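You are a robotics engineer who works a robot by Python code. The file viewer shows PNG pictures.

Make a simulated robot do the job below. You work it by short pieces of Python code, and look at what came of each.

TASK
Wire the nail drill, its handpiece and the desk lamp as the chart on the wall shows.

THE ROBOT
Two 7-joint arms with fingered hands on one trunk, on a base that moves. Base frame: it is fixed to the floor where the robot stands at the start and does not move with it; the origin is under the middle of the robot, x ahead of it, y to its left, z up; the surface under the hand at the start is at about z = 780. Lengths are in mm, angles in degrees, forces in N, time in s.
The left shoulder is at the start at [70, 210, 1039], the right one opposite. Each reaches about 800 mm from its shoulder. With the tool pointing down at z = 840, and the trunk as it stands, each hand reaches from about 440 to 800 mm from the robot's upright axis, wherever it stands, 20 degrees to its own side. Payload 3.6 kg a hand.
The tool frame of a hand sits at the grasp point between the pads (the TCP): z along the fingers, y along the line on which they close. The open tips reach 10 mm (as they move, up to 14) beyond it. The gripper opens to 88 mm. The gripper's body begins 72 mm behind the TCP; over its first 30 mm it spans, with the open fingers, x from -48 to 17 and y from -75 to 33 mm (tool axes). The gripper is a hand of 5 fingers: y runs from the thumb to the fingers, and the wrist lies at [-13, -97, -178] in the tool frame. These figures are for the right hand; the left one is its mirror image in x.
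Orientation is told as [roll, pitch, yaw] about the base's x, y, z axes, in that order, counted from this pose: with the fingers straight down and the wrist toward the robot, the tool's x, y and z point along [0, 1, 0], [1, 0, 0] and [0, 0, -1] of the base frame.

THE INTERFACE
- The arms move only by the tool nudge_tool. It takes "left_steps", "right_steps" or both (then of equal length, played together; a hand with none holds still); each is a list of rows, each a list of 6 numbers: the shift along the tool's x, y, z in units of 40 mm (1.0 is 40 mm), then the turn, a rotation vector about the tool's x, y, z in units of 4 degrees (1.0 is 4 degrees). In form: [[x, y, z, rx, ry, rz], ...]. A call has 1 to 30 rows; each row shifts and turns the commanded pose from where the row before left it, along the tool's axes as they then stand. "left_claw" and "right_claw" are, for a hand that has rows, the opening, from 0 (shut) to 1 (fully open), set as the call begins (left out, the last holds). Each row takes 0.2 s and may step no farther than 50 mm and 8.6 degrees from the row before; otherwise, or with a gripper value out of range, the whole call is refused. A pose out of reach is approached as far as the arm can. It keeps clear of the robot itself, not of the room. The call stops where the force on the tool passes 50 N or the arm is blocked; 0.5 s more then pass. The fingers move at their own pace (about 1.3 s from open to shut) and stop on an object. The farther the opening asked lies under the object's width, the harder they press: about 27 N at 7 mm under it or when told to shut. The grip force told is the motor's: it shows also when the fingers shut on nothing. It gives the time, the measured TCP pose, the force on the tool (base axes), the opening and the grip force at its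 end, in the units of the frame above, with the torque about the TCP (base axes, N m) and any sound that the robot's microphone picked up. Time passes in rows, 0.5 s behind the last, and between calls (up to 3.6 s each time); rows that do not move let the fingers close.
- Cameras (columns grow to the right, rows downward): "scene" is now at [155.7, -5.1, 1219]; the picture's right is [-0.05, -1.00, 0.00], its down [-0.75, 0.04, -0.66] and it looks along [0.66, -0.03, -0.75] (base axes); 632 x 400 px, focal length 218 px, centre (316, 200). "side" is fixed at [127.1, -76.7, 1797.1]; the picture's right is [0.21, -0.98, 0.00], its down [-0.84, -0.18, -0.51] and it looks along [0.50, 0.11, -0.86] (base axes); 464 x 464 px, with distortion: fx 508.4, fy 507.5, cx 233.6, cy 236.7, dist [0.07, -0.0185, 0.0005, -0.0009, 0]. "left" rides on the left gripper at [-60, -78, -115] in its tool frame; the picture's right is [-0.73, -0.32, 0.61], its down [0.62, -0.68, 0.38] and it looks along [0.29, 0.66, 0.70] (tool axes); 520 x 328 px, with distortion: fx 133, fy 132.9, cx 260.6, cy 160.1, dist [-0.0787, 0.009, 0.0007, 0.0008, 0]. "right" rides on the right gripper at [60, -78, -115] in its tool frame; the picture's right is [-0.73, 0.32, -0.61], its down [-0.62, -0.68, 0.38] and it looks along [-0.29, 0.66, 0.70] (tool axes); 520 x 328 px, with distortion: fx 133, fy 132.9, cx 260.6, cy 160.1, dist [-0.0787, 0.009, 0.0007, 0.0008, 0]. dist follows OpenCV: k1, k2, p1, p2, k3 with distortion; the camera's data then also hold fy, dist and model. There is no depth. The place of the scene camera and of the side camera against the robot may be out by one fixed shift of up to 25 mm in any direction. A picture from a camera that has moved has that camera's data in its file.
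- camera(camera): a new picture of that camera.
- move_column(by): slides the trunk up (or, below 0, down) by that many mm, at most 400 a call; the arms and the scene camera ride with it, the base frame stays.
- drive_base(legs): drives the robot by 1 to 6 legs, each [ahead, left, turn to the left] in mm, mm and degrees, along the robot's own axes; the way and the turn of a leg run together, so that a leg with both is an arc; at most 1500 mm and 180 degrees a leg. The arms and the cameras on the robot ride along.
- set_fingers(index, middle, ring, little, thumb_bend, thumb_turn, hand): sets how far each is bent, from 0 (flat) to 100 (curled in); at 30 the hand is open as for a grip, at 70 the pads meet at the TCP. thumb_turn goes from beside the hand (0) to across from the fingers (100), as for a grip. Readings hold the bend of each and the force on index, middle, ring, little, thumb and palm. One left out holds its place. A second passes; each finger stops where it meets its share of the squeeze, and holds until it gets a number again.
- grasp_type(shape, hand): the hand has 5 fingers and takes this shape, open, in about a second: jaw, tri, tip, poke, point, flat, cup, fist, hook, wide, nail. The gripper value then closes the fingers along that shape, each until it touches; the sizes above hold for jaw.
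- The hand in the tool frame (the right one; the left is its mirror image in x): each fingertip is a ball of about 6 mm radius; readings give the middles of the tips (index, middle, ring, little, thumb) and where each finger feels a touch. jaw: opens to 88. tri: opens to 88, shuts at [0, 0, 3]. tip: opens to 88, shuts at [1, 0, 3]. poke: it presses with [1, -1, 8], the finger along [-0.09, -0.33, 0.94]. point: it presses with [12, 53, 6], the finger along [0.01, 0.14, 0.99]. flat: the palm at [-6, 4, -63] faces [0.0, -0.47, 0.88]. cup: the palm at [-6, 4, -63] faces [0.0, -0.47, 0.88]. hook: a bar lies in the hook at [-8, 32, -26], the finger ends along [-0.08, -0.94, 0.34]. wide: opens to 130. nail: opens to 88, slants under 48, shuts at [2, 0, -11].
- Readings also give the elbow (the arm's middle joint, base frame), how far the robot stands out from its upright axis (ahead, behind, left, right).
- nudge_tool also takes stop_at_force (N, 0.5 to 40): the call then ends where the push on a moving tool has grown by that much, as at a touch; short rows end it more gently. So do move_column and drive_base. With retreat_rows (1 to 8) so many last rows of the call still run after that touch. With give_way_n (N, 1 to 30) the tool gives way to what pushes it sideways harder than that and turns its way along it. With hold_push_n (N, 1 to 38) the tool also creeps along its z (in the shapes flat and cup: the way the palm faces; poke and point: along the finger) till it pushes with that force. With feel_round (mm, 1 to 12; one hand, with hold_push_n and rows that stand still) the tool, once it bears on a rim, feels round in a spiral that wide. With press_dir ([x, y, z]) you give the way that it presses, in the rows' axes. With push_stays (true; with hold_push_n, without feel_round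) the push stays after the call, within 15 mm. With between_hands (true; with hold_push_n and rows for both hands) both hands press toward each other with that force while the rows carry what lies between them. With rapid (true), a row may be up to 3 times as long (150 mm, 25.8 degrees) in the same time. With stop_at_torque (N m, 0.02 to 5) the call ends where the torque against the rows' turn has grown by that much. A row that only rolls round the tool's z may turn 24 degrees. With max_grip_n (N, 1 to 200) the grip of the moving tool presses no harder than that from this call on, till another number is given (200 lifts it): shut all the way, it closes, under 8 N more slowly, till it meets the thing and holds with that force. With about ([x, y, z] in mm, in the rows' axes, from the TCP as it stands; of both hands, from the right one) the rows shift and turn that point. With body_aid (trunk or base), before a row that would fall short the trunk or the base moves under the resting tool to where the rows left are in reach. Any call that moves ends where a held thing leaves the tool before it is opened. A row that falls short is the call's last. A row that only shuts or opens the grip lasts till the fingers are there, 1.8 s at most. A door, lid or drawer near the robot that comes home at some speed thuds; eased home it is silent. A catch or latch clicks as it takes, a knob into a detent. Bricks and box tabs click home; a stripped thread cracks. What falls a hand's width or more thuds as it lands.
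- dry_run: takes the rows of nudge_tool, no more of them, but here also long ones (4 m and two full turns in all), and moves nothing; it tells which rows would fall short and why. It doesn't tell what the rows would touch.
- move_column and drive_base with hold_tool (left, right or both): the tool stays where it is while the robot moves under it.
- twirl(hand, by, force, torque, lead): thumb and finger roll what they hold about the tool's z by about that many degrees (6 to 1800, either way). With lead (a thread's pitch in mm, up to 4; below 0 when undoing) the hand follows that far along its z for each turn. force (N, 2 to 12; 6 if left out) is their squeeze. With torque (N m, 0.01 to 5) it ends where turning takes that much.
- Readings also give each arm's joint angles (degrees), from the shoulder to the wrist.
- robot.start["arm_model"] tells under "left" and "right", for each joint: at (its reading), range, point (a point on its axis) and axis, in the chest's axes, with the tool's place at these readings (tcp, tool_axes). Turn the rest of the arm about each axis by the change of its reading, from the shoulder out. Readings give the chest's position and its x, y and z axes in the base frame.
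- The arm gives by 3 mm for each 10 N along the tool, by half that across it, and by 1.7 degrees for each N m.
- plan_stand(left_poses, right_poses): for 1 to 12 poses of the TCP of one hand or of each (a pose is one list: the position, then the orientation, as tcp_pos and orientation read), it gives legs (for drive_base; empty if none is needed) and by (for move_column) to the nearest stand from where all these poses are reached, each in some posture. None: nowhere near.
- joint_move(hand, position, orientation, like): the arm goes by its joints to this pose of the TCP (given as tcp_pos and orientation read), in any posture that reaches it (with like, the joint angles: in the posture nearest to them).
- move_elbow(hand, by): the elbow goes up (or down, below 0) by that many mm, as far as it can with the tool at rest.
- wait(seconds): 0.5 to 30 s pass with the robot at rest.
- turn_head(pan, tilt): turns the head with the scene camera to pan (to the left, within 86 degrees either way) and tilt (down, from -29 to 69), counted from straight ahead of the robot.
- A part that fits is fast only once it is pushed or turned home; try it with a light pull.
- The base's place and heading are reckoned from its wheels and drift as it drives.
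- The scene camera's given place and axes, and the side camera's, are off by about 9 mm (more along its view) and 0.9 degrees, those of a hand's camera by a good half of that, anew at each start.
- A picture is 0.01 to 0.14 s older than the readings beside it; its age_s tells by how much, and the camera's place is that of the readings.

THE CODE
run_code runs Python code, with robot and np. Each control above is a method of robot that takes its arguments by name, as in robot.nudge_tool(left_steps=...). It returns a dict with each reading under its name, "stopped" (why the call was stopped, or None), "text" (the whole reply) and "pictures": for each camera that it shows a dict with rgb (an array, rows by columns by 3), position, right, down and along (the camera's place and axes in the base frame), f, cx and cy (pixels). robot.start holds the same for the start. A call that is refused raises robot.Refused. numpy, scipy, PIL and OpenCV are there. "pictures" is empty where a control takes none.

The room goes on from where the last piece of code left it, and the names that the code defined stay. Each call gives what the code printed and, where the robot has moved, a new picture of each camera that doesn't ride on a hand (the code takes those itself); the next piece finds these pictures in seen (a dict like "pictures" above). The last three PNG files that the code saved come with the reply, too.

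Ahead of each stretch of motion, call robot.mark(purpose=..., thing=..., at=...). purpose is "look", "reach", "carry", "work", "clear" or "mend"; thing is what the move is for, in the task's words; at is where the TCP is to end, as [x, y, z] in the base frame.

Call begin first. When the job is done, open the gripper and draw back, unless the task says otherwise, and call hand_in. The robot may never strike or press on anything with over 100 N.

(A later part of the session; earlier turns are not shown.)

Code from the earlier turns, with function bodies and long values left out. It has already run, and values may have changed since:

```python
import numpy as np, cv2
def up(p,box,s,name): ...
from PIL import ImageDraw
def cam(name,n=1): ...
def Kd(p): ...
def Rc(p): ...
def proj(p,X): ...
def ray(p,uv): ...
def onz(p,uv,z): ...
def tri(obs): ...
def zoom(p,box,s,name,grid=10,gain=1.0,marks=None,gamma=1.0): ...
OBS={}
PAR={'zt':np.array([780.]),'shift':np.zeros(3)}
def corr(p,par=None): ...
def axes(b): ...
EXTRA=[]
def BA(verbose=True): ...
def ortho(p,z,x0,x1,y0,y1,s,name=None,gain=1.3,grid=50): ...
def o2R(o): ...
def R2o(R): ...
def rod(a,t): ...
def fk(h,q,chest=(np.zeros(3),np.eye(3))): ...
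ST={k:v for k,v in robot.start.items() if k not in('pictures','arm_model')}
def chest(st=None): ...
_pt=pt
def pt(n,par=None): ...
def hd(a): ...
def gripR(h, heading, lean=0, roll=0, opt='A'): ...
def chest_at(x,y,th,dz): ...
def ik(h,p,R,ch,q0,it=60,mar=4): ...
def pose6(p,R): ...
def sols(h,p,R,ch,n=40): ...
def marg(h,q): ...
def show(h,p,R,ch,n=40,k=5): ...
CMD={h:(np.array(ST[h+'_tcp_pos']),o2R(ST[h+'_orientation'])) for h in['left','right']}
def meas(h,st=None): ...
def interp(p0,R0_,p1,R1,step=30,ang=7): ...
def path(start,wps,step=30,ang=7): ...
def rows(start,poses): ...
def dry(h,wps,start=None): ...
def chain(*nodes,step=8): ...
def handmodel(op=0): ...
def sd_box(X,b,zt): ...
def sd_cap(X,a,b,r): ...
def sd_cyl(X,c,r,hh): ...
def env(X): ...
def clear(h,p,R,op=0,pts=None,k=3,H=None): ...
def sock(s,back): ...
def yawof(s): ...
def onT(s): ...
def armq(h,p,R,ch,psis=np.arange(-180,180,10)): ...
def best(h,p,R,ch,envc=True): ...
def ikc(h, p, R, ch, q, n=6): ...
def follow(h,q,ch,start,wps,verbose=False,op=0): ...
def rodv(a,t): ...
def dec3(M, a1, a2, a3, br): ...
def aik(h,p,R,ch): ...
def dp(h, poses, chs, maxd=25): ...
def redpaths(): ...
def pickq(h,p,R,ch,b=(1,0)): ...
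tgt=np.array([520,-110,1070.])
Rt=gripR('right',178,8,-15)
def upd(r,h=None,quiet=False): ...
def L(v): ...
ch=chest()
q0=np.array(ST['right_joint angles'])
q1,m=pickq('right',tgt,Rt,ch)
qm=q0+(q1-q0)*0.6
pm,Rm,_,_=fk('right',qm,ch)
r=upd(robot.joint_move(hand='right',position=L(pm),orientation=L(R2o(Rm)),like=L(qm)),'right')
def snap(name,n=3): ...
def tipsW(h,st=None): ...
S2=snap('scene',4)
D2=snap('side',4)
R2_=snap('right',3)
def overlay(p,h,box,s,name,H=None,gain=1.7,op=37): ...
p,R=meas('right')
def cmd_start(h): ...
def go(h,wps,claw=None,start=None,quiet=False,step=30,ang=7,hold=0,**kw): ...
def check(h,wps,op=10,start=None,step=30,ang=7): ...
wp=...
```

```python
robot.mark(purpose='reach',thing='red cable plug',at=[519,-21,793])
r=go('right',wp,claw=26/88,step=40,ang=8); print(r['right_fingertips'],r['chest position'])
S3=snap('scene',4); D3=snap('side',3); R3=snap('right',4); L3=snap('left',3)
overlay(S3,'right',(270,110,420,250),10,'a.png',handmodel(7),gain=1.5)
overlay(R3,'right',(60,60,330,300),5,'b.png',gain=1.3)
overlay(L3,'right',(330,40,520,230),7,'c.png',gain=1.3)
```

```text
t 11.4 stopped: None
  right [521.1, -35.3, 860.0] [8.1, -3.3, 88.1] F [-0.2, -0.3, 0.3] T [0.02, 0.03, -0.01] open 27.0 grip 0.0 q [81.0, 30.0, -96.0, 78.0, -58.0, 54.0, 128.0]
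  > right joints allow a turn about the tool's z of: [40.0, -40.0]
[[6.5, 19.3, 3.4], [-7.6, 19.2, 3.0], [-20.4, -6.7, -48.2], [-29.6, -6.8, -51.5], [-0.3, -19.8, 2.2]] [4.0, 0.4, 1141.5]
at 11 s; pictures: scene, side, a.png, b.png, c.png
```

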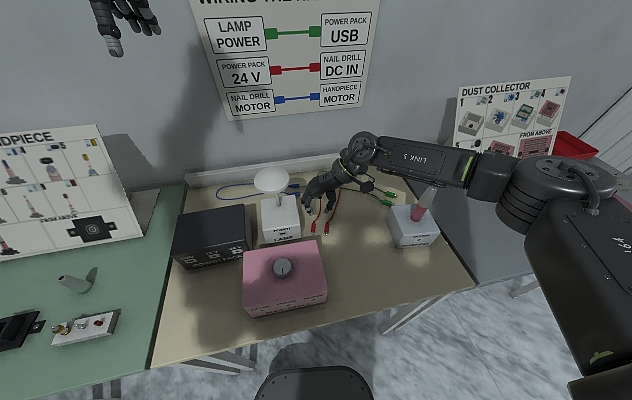

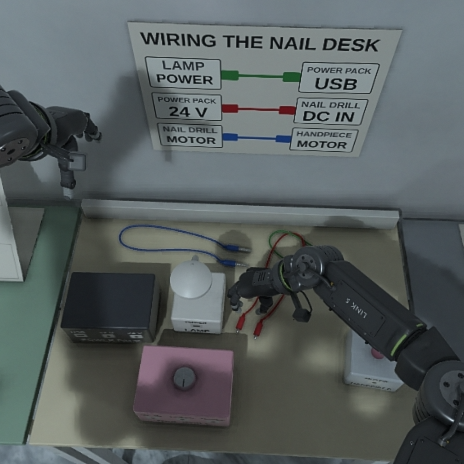

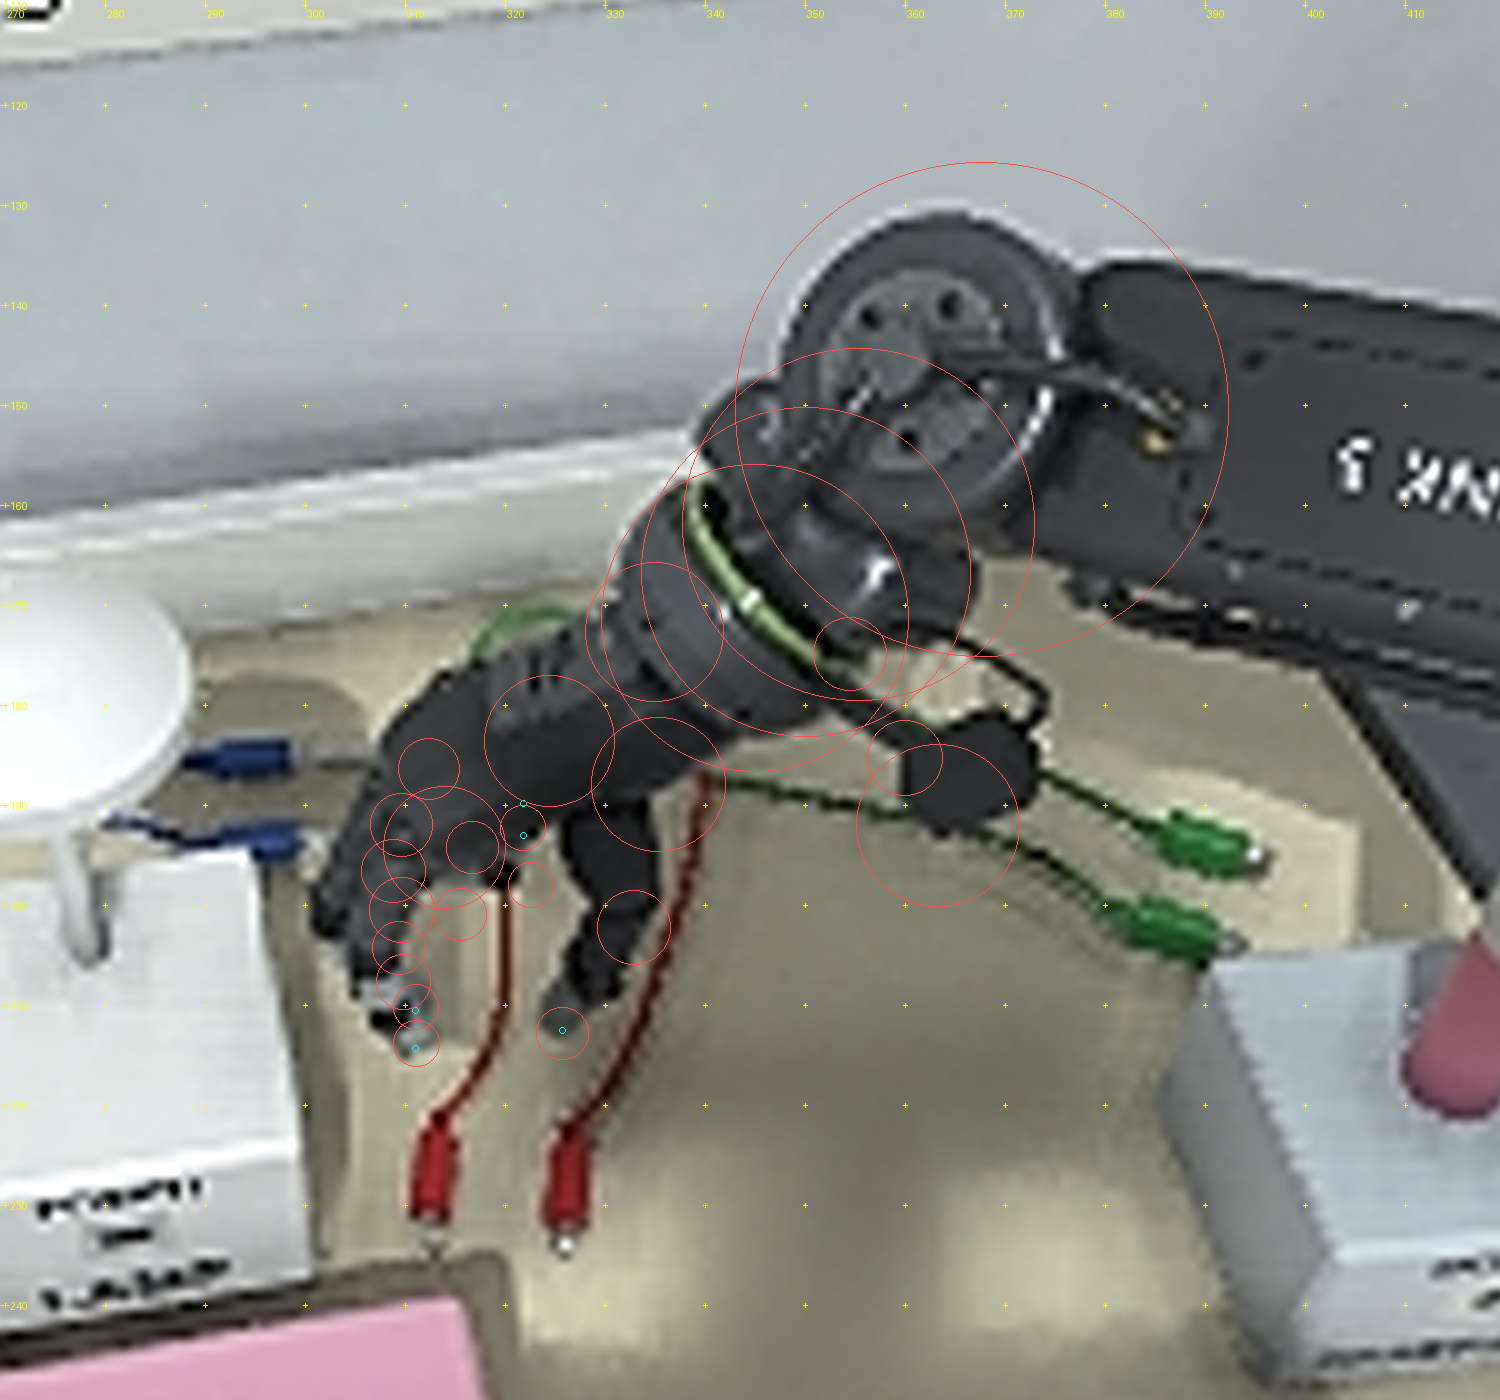

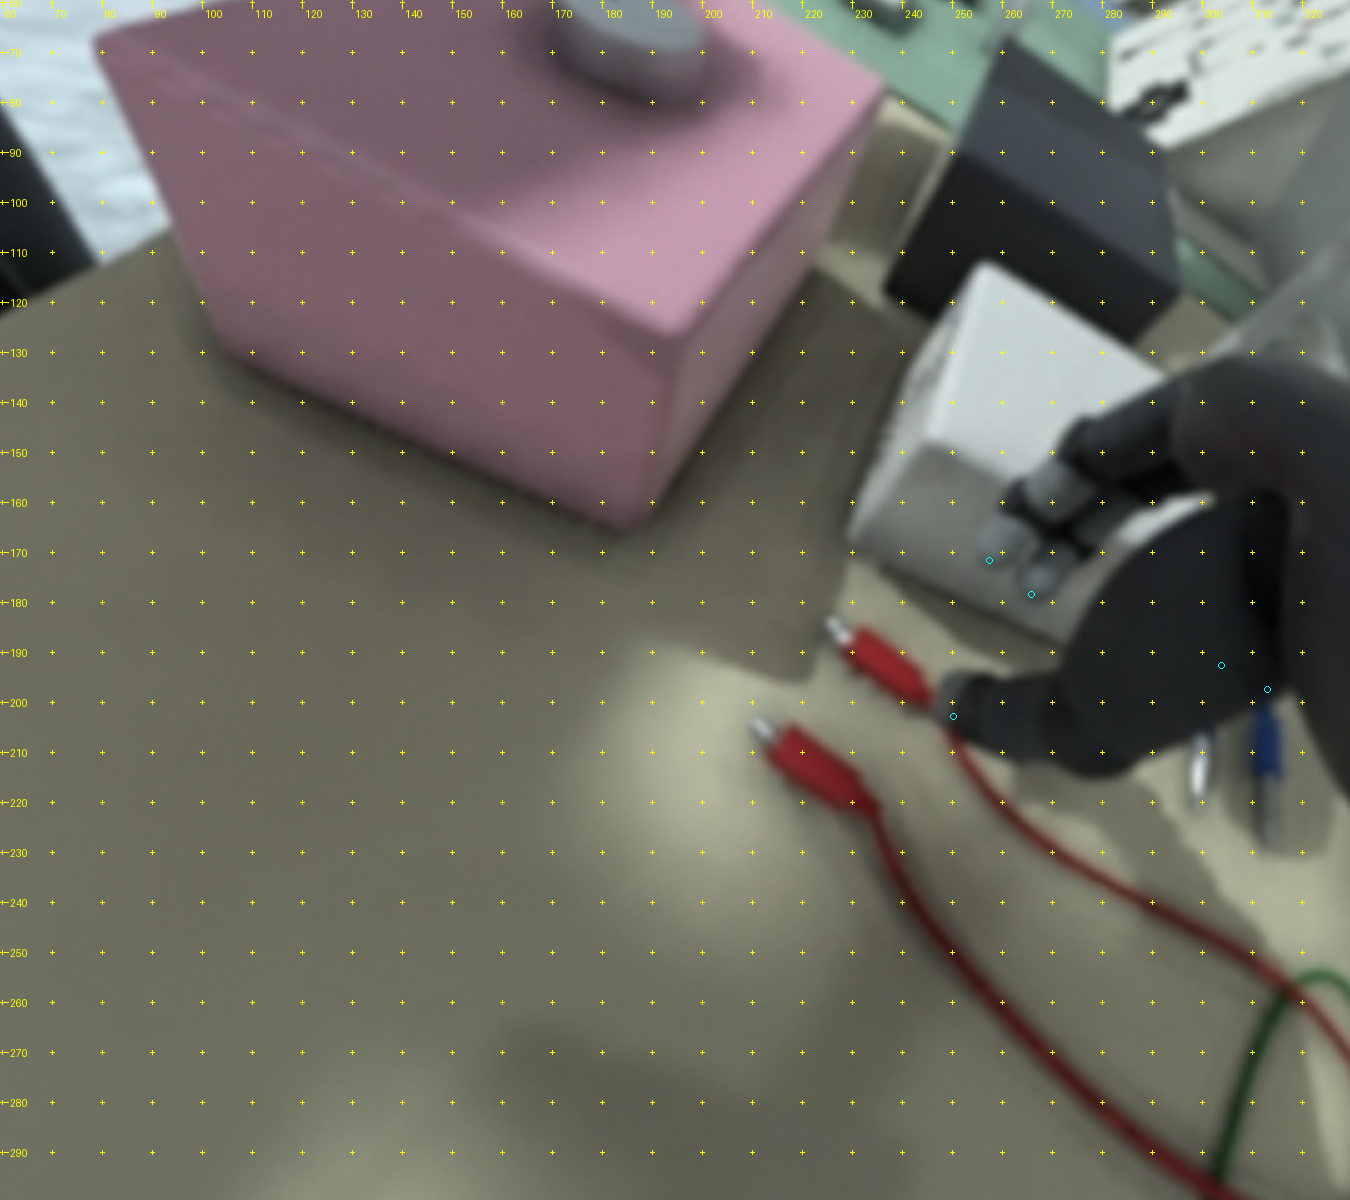

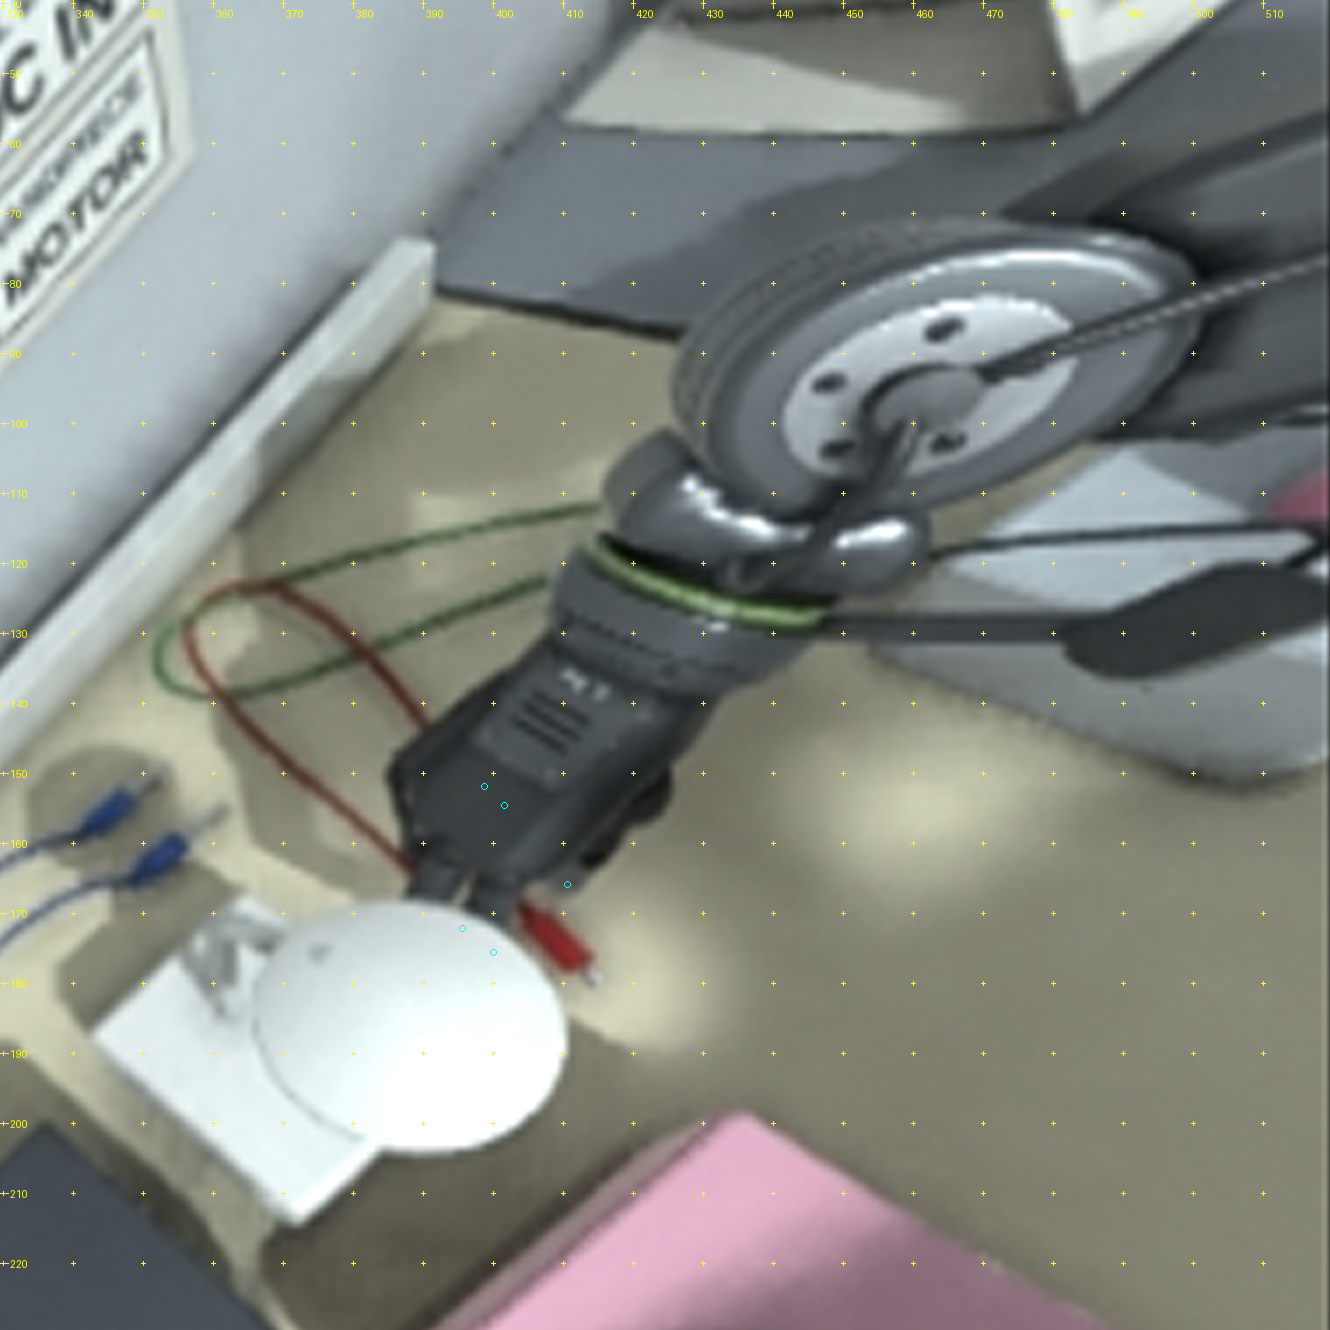

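```python
zoom(R3,(200,160,275,235),16,'a.png',grid=5,gain=1.3)
zoom(S3,(235,190,345,320),10,'b.png',grid=5,gain=1.4)
zoom(D3,(215,255,315,345),13,'c.png',grid=5,gain=1.7,marks=proj(corr(D3),tipsW('right')))
```

```text
at 11 s; pictures: a.png, b.png, c.png
```

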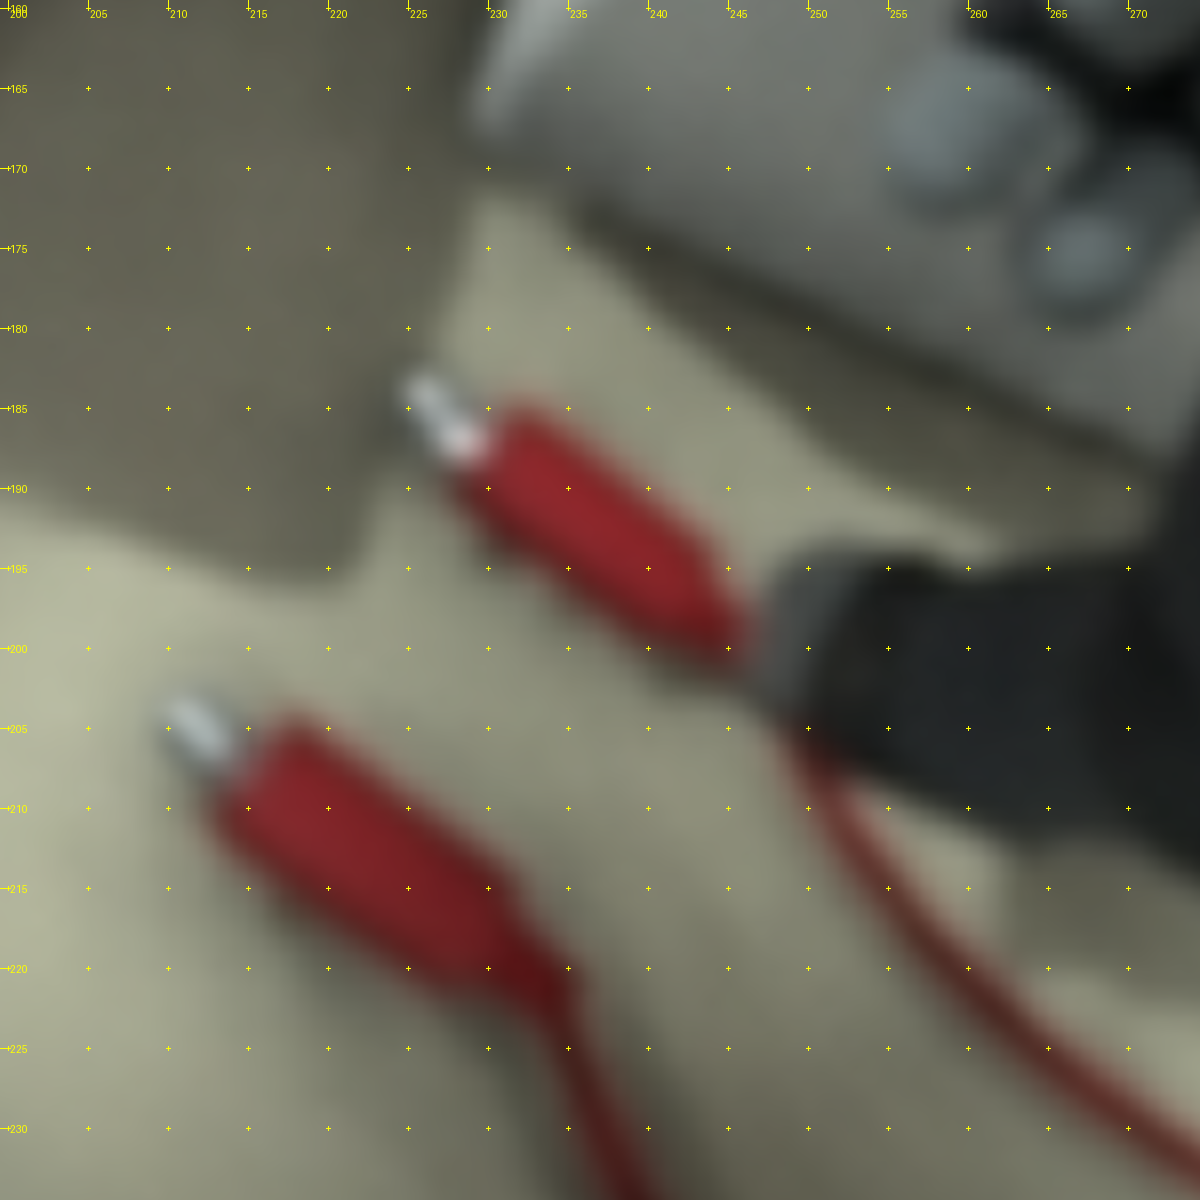

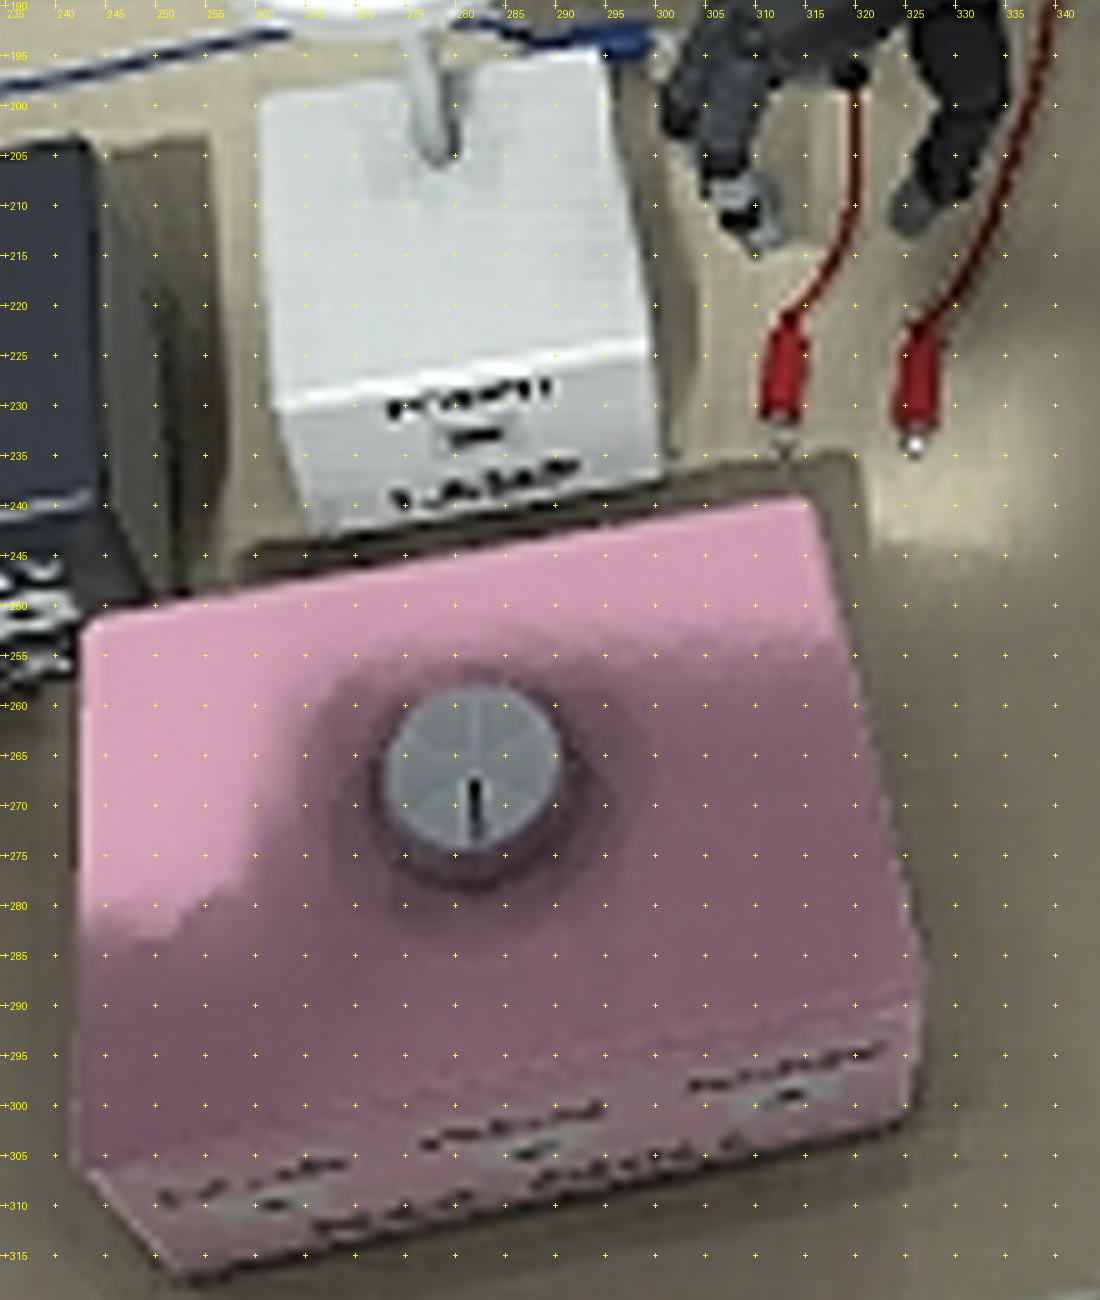

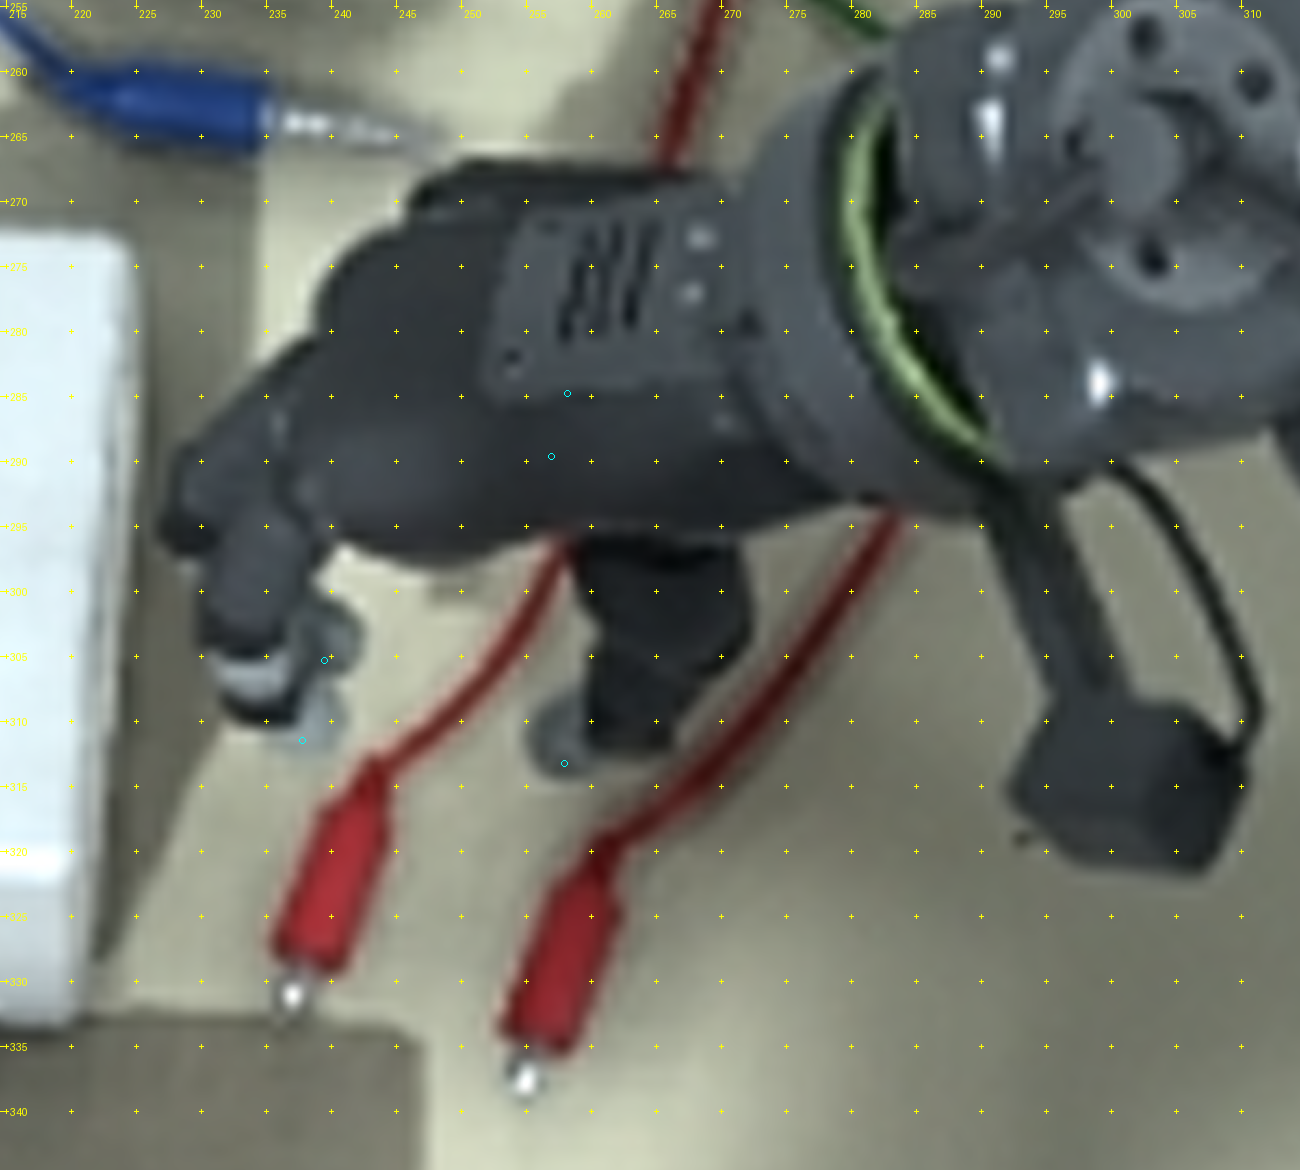

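```python
FIX={}; TIP={}
PAR['tipoff']=np.array([1.,-2.])
def addtips(tag,h,st):
    p,R=meas(h,st)
    for j,n in enumerate(['index','middle','ring','little','thumb']): TIP[f'{h}_{n}{tag}']=(p,R,np.array(st[h+'_fingertips'][j]))
for h in['left','right']: addtips('0',h,robot.start)
addtips('2','right',S2['st']); addtips('3','right',S3['st'])
def pt(n,par=None):
    par=PAR if par is None else par
    if n in FIX: return FIX[n]
    if n in TIP:
        p,R,l=TIP[n]; return p+R@(l+[0,par['tipoff'][0]*(-1 if 'thumb' in n else 1),par['tipoff'][1]])
    return _pt(n,par)
EXTRA[:]=[lambda par:(par['tipoff']-[1,-2])/2]
OBS['D3']=(D3,{'right_index3':(238,310,.6),'right_middle3':(239.3,303.8,.6),'right_thumb3':(258.3,311,.6)})
OBS['S3']=(S3,{'right_index3':(310.7,212.5,.6),'right_thumb3':(325.6,210.7,.6),'r1':(312.8,227.3,.4),'r2':(326.2,228,.4),'lamp:pw':(282,232.9),'drill:dc':(261.7,309.9),'drill:ped':(287.2,304.7),'drill:mot':(313,299),
 'lamp.tFL':(262,230),'lamp.tFR':(299.3,223.8),'lamp.tBL':(260.2,199),'lamp.tBR':(294.6,194.3),'lamp.bFR':(301,237.3),'drill.tBL':(242.5,251.3),'drill.tBR':(315.3,238.8),'drill.tFR':(327,289),'drill.tFL':(242,306.5),'drill.bFL':(252,317.3),'drill.bFR':(325.3,302),
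 'g2':(389.5,194),'g1':(386,202.8),'b2':(294.7,185.3),'hp.tBL':(390.3,205.5),'hp.tFL':(403.5,235)})
OBS['R3']=(R3,{'drill.tFR':(78,67),'drill.bFR':(105,129.5,1),'drill.tBR':(194.5,126.5),'drill.bBR':(186,167,1),'drill.tBL':(236.5,76.5),'drill.bBL':(221.5,112.5),'lamp.tFL':(256,111.5),'lamp.tFR':(245,147.5),'lamp.bFR':(228.7,168.5),
 'pack.tFL':(261,67),'pack.tFR':(252.5,89),'pack.bFR':(236,117.5),'pack.tBR':(296,118,1),'r1':(235.6,192.7,.4),'r2':(222.3,213,.4),'right_index3':(259,168.5,.7),'right_middle3':(267,175.3,.7),'right_thumb3':(251,199.5,1)})
OBS['S2']=(S2,{'right_index2':(458.3,138.7,1),'right_middle2':(458,144.7,1),'right_thumb2':(494.5,113,1)})
OBS['R2']=(R2_,{'right_index2':(266,152.8,1),'right_middle2':(273,159,1),'right_thumb2':(239,229.5,1)})
OBS['L3']=(L3,{'lamp.tBL':(342.3,187),'lamp.tFL':(372,214.5),'drill.tBR':(435.5,197.7),'pack.tBR':(336,199.7),'b2':(345.5,155.5),'b1':(352.7,162),'r2':(409,174.2)})
BA()
zt=PAR['zt'][0]; c=corr(R3); zz=pt('r1')[2]
for n,uvs in[('r1',[(225,183),(229.5,188),(241.5,197.3),(245.5,200.5)]),('r2',[(210.3,203.3),(215.3,207.7),(229.5,218),(234.5,222)])]:
    print(n,'R',[onz(c,u,zz).round(1).tolist() for u in uvs])
c=corr(D3)
for n,uvs in[('r1',[(236.6,332.7),(238,328.5),(241.9,317.3),(243.3,313)]),('r2',[(254.5,339.3),(255.8,334.8),(259.7,323.3),(261.3,319)])]:
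    print(n,'D',[onz(c,u,zz).round(1).tolist() for u in uvs])
print('width',np.linalg.norm(onz(c,(235.4,327.5),zz)-onz(c,(241,329.3),zz)))
```

```text
zt [782.9] [1.4]
shift [ 7.8 -3.6  0.1] [4.4 4.1 4.8]
cam_scene [-2.8 -0.8  1.7 -0.7  0.6  0.1] [3.9 3.8 5.2 0.1 0.1 0.1]
cam_side [ 3.4  0.5 -0.7  0.1  0.3  0.1] [4.1 3.9 5.2 0.2 0.2 0.1]
cam_left [ 5.1 -0.4 -1.7  0.2  0.2  0.5] [1.7 1.9 1.8 0.2 0.2 0.2]
cam_right [ 1.  -0.5 -4.9 -0.1  0.2  0.2] [0.8 0.9 1.2 0.2 0.1 0.1]
pack [425.6 227.7  10.7 165.1 115.6  82.7] [0.9 1.  0.2 0.9 0.9 1.1]
lamp [481.   63.4   8.3  97.7 107.3  66.7] [0.7 0.7 0.3 0.7 1.  1. ]
drill [303.4  43.7   8.4 167.1 116.   86.5] [0.6 0.8 0.2 0.7 0.5 0.9]
hp [ 443.6 -292.8    3.1   97.3   98.7   65.1] [0.9 0.8 0.4 0.9 0.8 1.1]
pack:usb [56.8 37.8] [0.7 1.2]
pack:12 [ 1.7 37.8] [0.7 1.2]
pack:24 [-53.4  37.8] [0.7 1.2]
lamp:pw [ 0.3 38.5] [0.6 1.2]
drill:dc [56.3 34.2] [0.6 1.5]
drill:ped [ 1.5 34.2] [0.6 1.5]
drill:mot [-54.7  34.2] [0.6 1.5]
hp:mot [-1.1 37.2] [0.8 1.5]
r1 [517.5 -20.2 787.2] [0.8 0.8 1.9]
r2 [512.  -58.8 788.5] [0.7 0.6 1.8]
b1 [650.6  32.9 789.4] [1.6 1.2 2.3]
b2 [689.9  34.  789.2] [1.7 1.1 2.2]
g1 [ 596.5 -258.8  790.5] [1.5 1.3 2.1]
g2 [ 632.4 -279.4  789.7] [1.5 1.4 2.1]
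tipoff [ 1.  -1.2] [0.4 1.1]
S0 rms 0.58 {'left_index0': [0.7, -1.3], 'left_middle0': [0.5, -1.7], 'left_ring0': [1.4, -0.7], 'left_little0': [1.2, -1.3], 'right_thumb0': [0.3, -1.3], 'right_ring0': [-1.2, -1.0]}
D0 rms 0.54 {'left_thumb0': [1.5, 0.5], 'left_index0': [2.1, 0.2]}
L0 rms 0.67 {'lamp.tFL': [0.6, -2.2], 'drill.tBR': [1.2, 1.1]}
R0 rms 0.6 {'drill.tBR': [1.6, 0.5], 'drill.tFR': [0.0, -1.7], 'drill.bFR': [-1.6, 0.0]}
D3 rms 0.5 {}
S3 rms 0.36 {}
R3 rms 0.64 {'drill.bBL': [0.7, -1.8], 'pack.bFR': [-0.7, 1.2]}
S2 rms 3.18 {'right_index2': [-0.1, 6.4], 'right_middle2': [-0.1, -4.5]}
R2 rms 0.92 {'right_thumb2': [1.7, -1.3]}
L3 rms 0.5 {'lamp.tFL': [-0.4, -1.5]}
r1 R [[494.8, -15.1, 787.2], [504.9, -18.8, 787.2], [529.3, -22.5, 787.2], [537.6, -23.9, 787.2]]
r2 R [[490.5, -54.4, 787.2], [499.7, -56.5, 787.2], [524.7, -60.0, 787.2], [533.9, -61.8, 787.2]]
r1 D [[495.0, -17.2, 787.2], [504.5, -18.1, 787.2], [530.4, -21.2, 787.2], [540.5, -22.1, 787.2]]
r2 D [[488.9, -56.1, 787.2], [498.9, -56.9, 787.2], [525.2, -60.3, 787.2], [535.3, -61.8, 787.2]]
width 12.27907365581619
at 11 s; pictures: none, as the robot has not moved
```

```python
OBS['S2']=(S2,{'right_middle2':(458.3,138.7,1),'right_index2':(458,144.7,1),'right_thumb2':(494.5,113,1)})
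BA(False); zt=PAR['zt'][0]; print(zt,pt('r1'),PAR['cam_right'])
p,R=meas('right'); cs,cd,cr,cl=corr(S3),corr(D3),corr(R3),corr(L3)
for n,o in{'midPIP':[(cs,(303,201)),(cd,(230,294.5))],'idxPIP':[(cs,(307,206.5)),(cd,(233.3,303)),(cr,(276,149))],'idxDIP':[(cs,(308.5,210.5)),(cd,(234.3,308)),(cr,(264.5,160.5))],'idxMCP':[(cs,(311,194)),(cd,(240,291.5)),(cl,(401,161))],
  'thumbIP':[(cs,(329,207)),(cd,(262.7,310.5)),(cr,(257,202))],'thumbMCP':[(cs,(331.5,196.5)),(cd,(266.5,302)),(cr,(283,195))],'cam':[(cs,(366.5,186.5)),(cd,(301.5,315.3))]}.items():
    X,e=tri(o); print(n,(R.T@(X-p)).round(1),np.abs(e).max().round(1))
```

```text
782.203225662519 [517.38409646 -20.19091423 786.51303036] [ 0.62402714 -0.26738337 -4.46727341 -0.10488432  0.19292002  0.17652747]
midPIP [ -4.3  41.7 -29.1] 0.0
idxPIP [ 11.8  31.6 -29.5] 1.3
idxDIP [ 8.8 27.4 -8.1] 0.6
idxMCP [  3.8  21.7 -63.1] 2.1
thumbIP [  1.7 -27.  -15. ] 1.0
thumbMCP [  4.5 -29.8 -52.5] 0.8
cam [  64.3  -88.7 -133.8] 0.4
at 11 s; pictures: none, as the robot has not moved
```

```python
def handmodel(op=0):
    H={'index':chain((11,22,-62,9),(11,29+op*.45,-29,7),(8.5,21+op*.9,-8,6.5),(6.5,12+op,3,6)),'middle':chain((-5,24,-64,9),(-5,39+op*.35,-29,7),(-7,23+op*.8,-7,6),(-7.6,12+op,3,6)),
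    'ring':chain((-21,22,-62,8),(-21,10,-20,7),(-21,-7,-30,6),(-20,-7,-48,6)),'little':chain((-38,14,-66,8),(-35,5,-30,7),(-31,-8,-37,6),(-30,-7,-51,6)),
    'thumb':chain((3,-22,-80,13),(4,-27-op*.4,-52,10),(2,-21-op*.9,-15,8.5),(0,-13-op,2,6.5)),
    'palm':sum([chain((x,y,-68,13),(x2,-35,-105,17)) for x,y,x2 in((6,17,-2),(-12,19,-13),(-33,10,-26))],[]),
    'flange':chain((-13,-58,-126,32),(-13,-75,-148,35)),'wrist':[np.array((-13,-97,-178,47.))],
    'cam':chain((64,-86,-127,19),(64,-86,-127.1,19))+chain((55,-82,-130,8),(20,-70,-135,8))}
    return H
Rg=gripR('right',173,7,-4); pg=np.array([519.4,-24.6,791.8])
robot.mark(purpose='reach',thing='red cable plug',at=L(pg))
print(clear('right',pg,Rg,6.5))
r=go('right',[(pg+[-0.7,-1,18],Rg)],claw=24/88,step=18,hold=1); print(r['right_fingertips'])
R4=snap('right',3); S4=snap('scene',3)
overlay(R4,'right',(210,140,310,230),13,'a.png',gain=1.4)
overlay(S4,'right',(285,190,345,245),20,'b.png',gain=1.4)
print(tipsW('right').round(1))
```

```text
[(1, 'lamp', 'middle'), (56, 'stem', 'middle'), (80, 'drill', 'index')]
t 12.5 stopped: None
  right [519.6, -27.3, 809.0] [7.3, -3.6, 83.1] F [0.2, -1.0, -0.4] T [-0.04, -0.01, 0.0] open 24.6 grip 0.0 q [76.0, 29.0, -99.0, 78.0, -62.0, 45.0, 130.0]
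  > right joints allow a turn about the tool's z of: [20.0, -40.0]
[[7.1, 17.8, 2.9], [-7.3, 17.2, 3.5], [-21.0, -5.9, -45.8], [-29.6, -6.8, -51.5], [0.2, -19.2, 1.4]]
[[514.4  -8.7 808.1]
 [528.4 -10.8 805.7]
 [545.  -39.  851.3]
 [554.1 -41.3 855.8]
 [516.9 -46.2 806.4]]
at 12 s; pictures: scene, side, a.png, b.png
```

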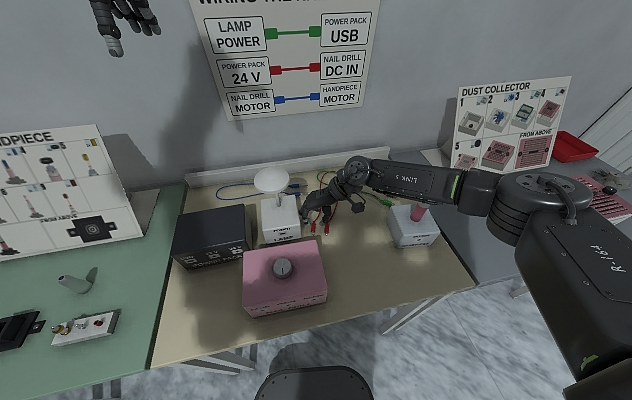

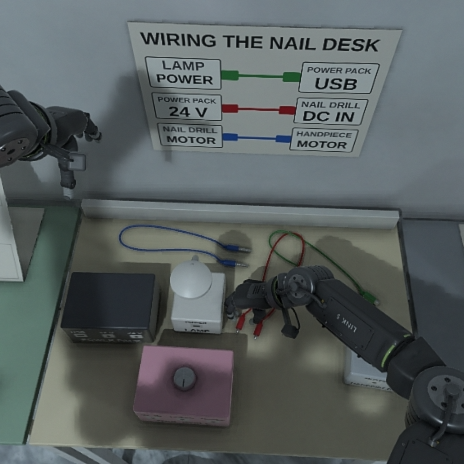

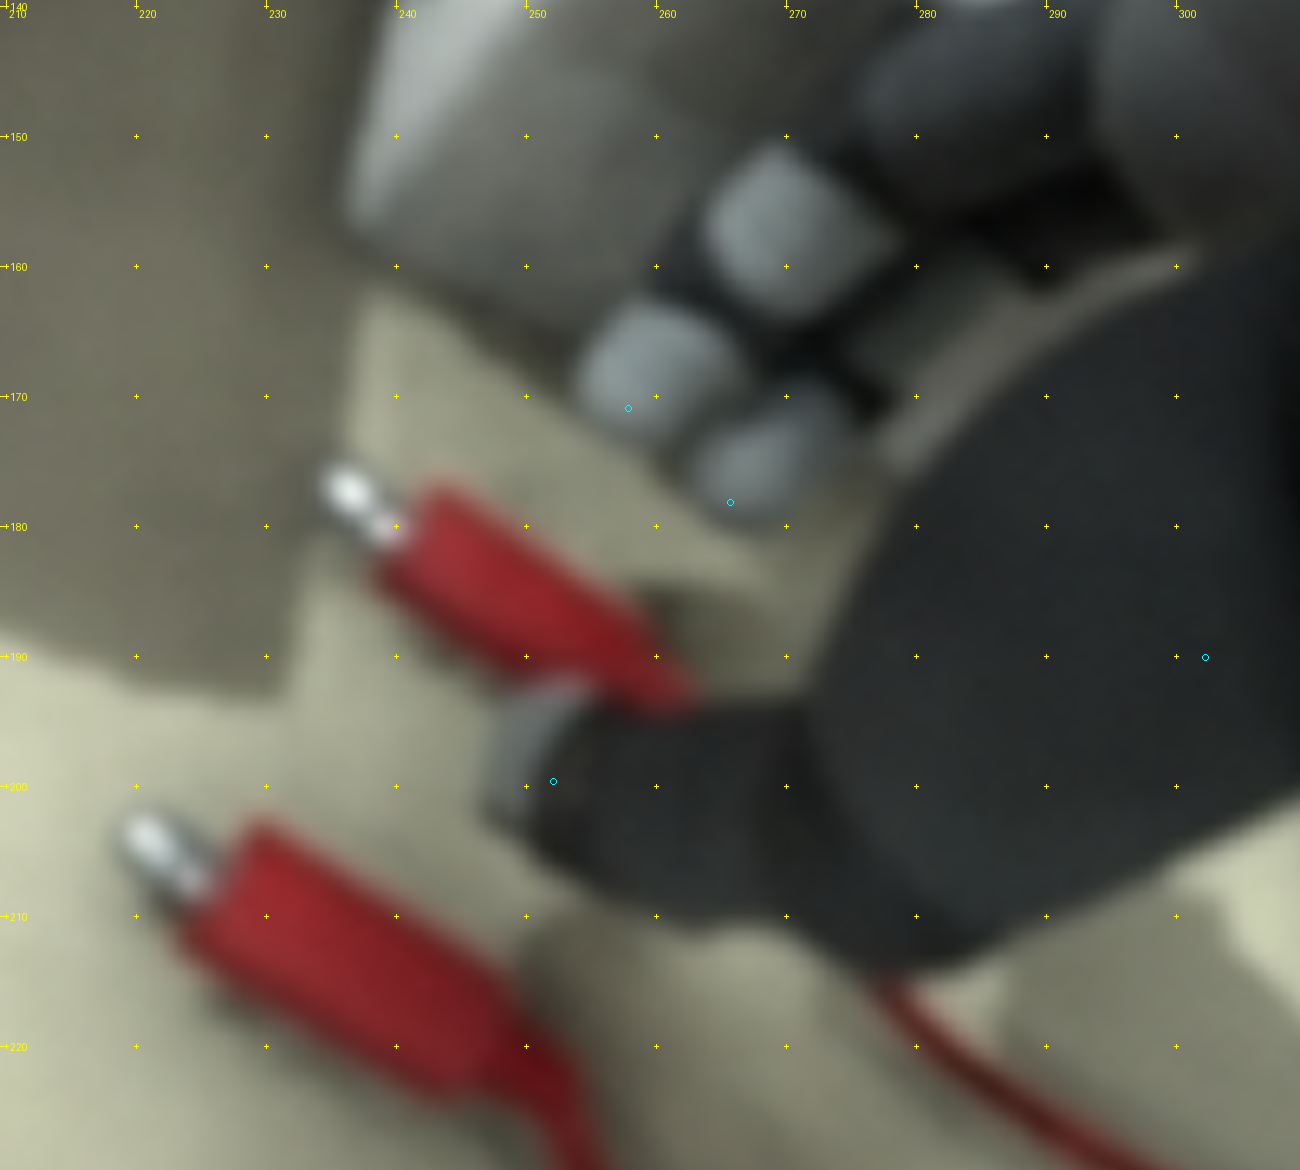

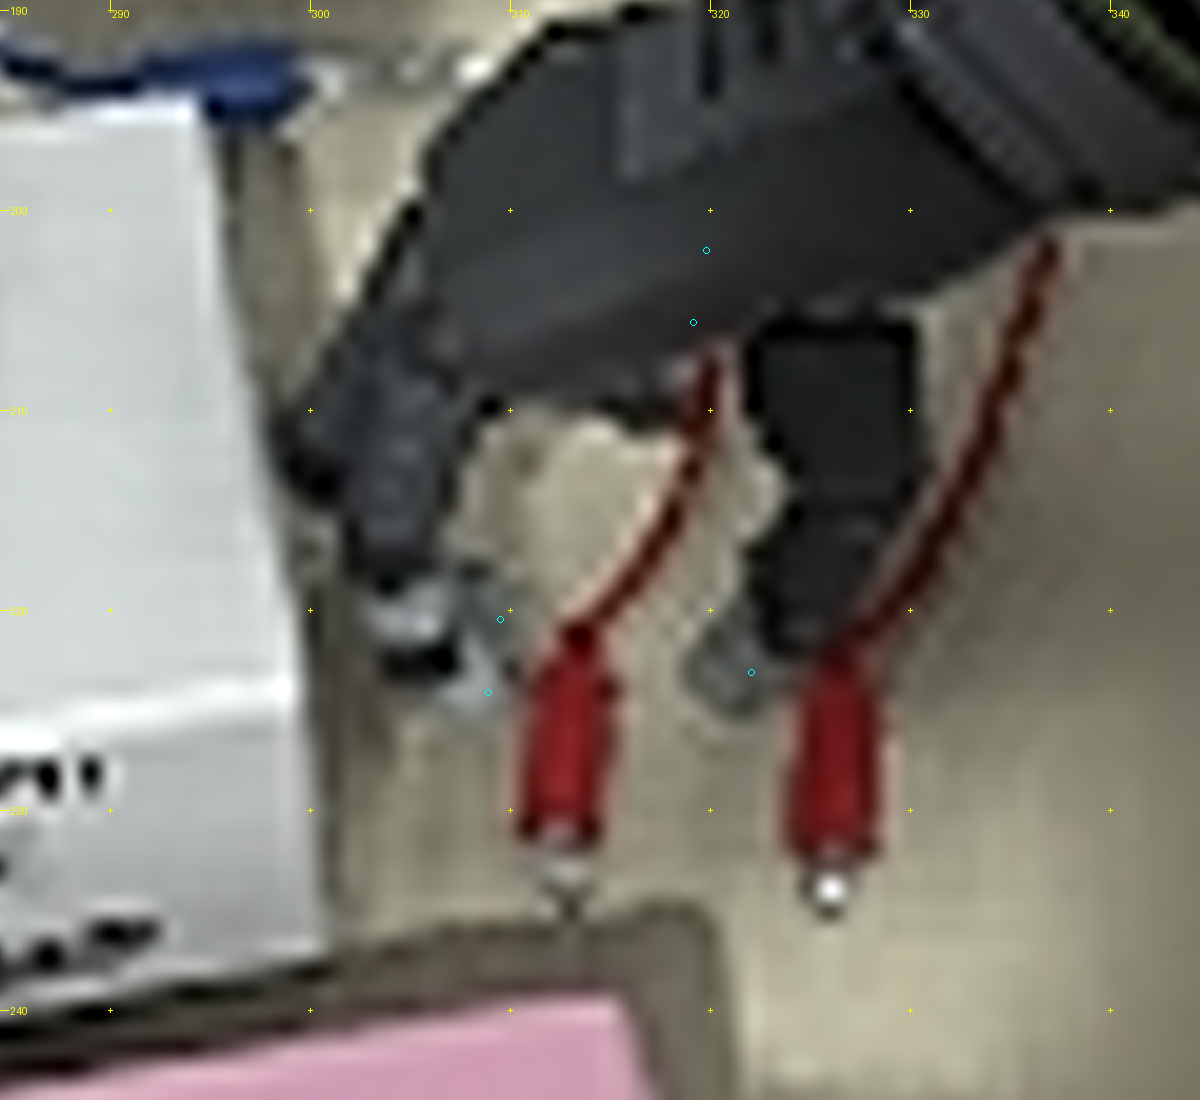

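```python
OBS['R4']=(R4,{'r1':(248.3,185.8,.5),'r2':(236,213.8,.5),'lamp.bFR':(236.3,158.7)})
BA(False); zt=PAR['zt'][0]; print(zt,pt('r1'),pt('r2'))
def off(h): return CMD[h][0]-meas(h)[0]
o=off('right'); print(o)
r=go('right',[(np.array([519.3,-25.0,801])+o,Rg,8,7),(np.array([519.3,-25.0,787])+o,Rg,2,7)],stop_at_force=3)
print(tipsW('right').round(1),r['right_finger forces'])
```

```text
781.6316485689761 [516.99701053 -19.91227195 786.06466979] [511.86860579 -58.81239083 786.53076045]
[-0.9  1.7  0.8]
t 15.0 stopped: stopped in row 9 (right hand): the force on the tool changed by as much as was asked; the commanded pose now lies on the row's line, as far along as the tool got
  right [519.5, -25.6, 789.6] [7.1, -3.9, 83.0] F [-0.1, -1.8, 1.1] T [-0.05, 0.02, 0.01] open 24.4 grip 0.0 q [74.0, 28.0, -99.0, 76.0, -62.0, 44.0, 128.0]
  > right joints allow a turn about the tool's z of: [20.0, -40.0]
  > stopped in row 9 (right hand): the force on the tool changed by as much as was asked; the commanded pose now lies on the row's line, as far along as the tool got
[[514.3  -6.9 788.8]
 [528.4  -9.1 786.4]
 [544.7 -37.6 832. ]
 [553.8 -39.9 836.5]
 [516.8 -44.5 786.9]] [0.0, 1.2, 0.0, 0.0, 1.7, 0.0]
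at 15 s; pictures: scene, side
```

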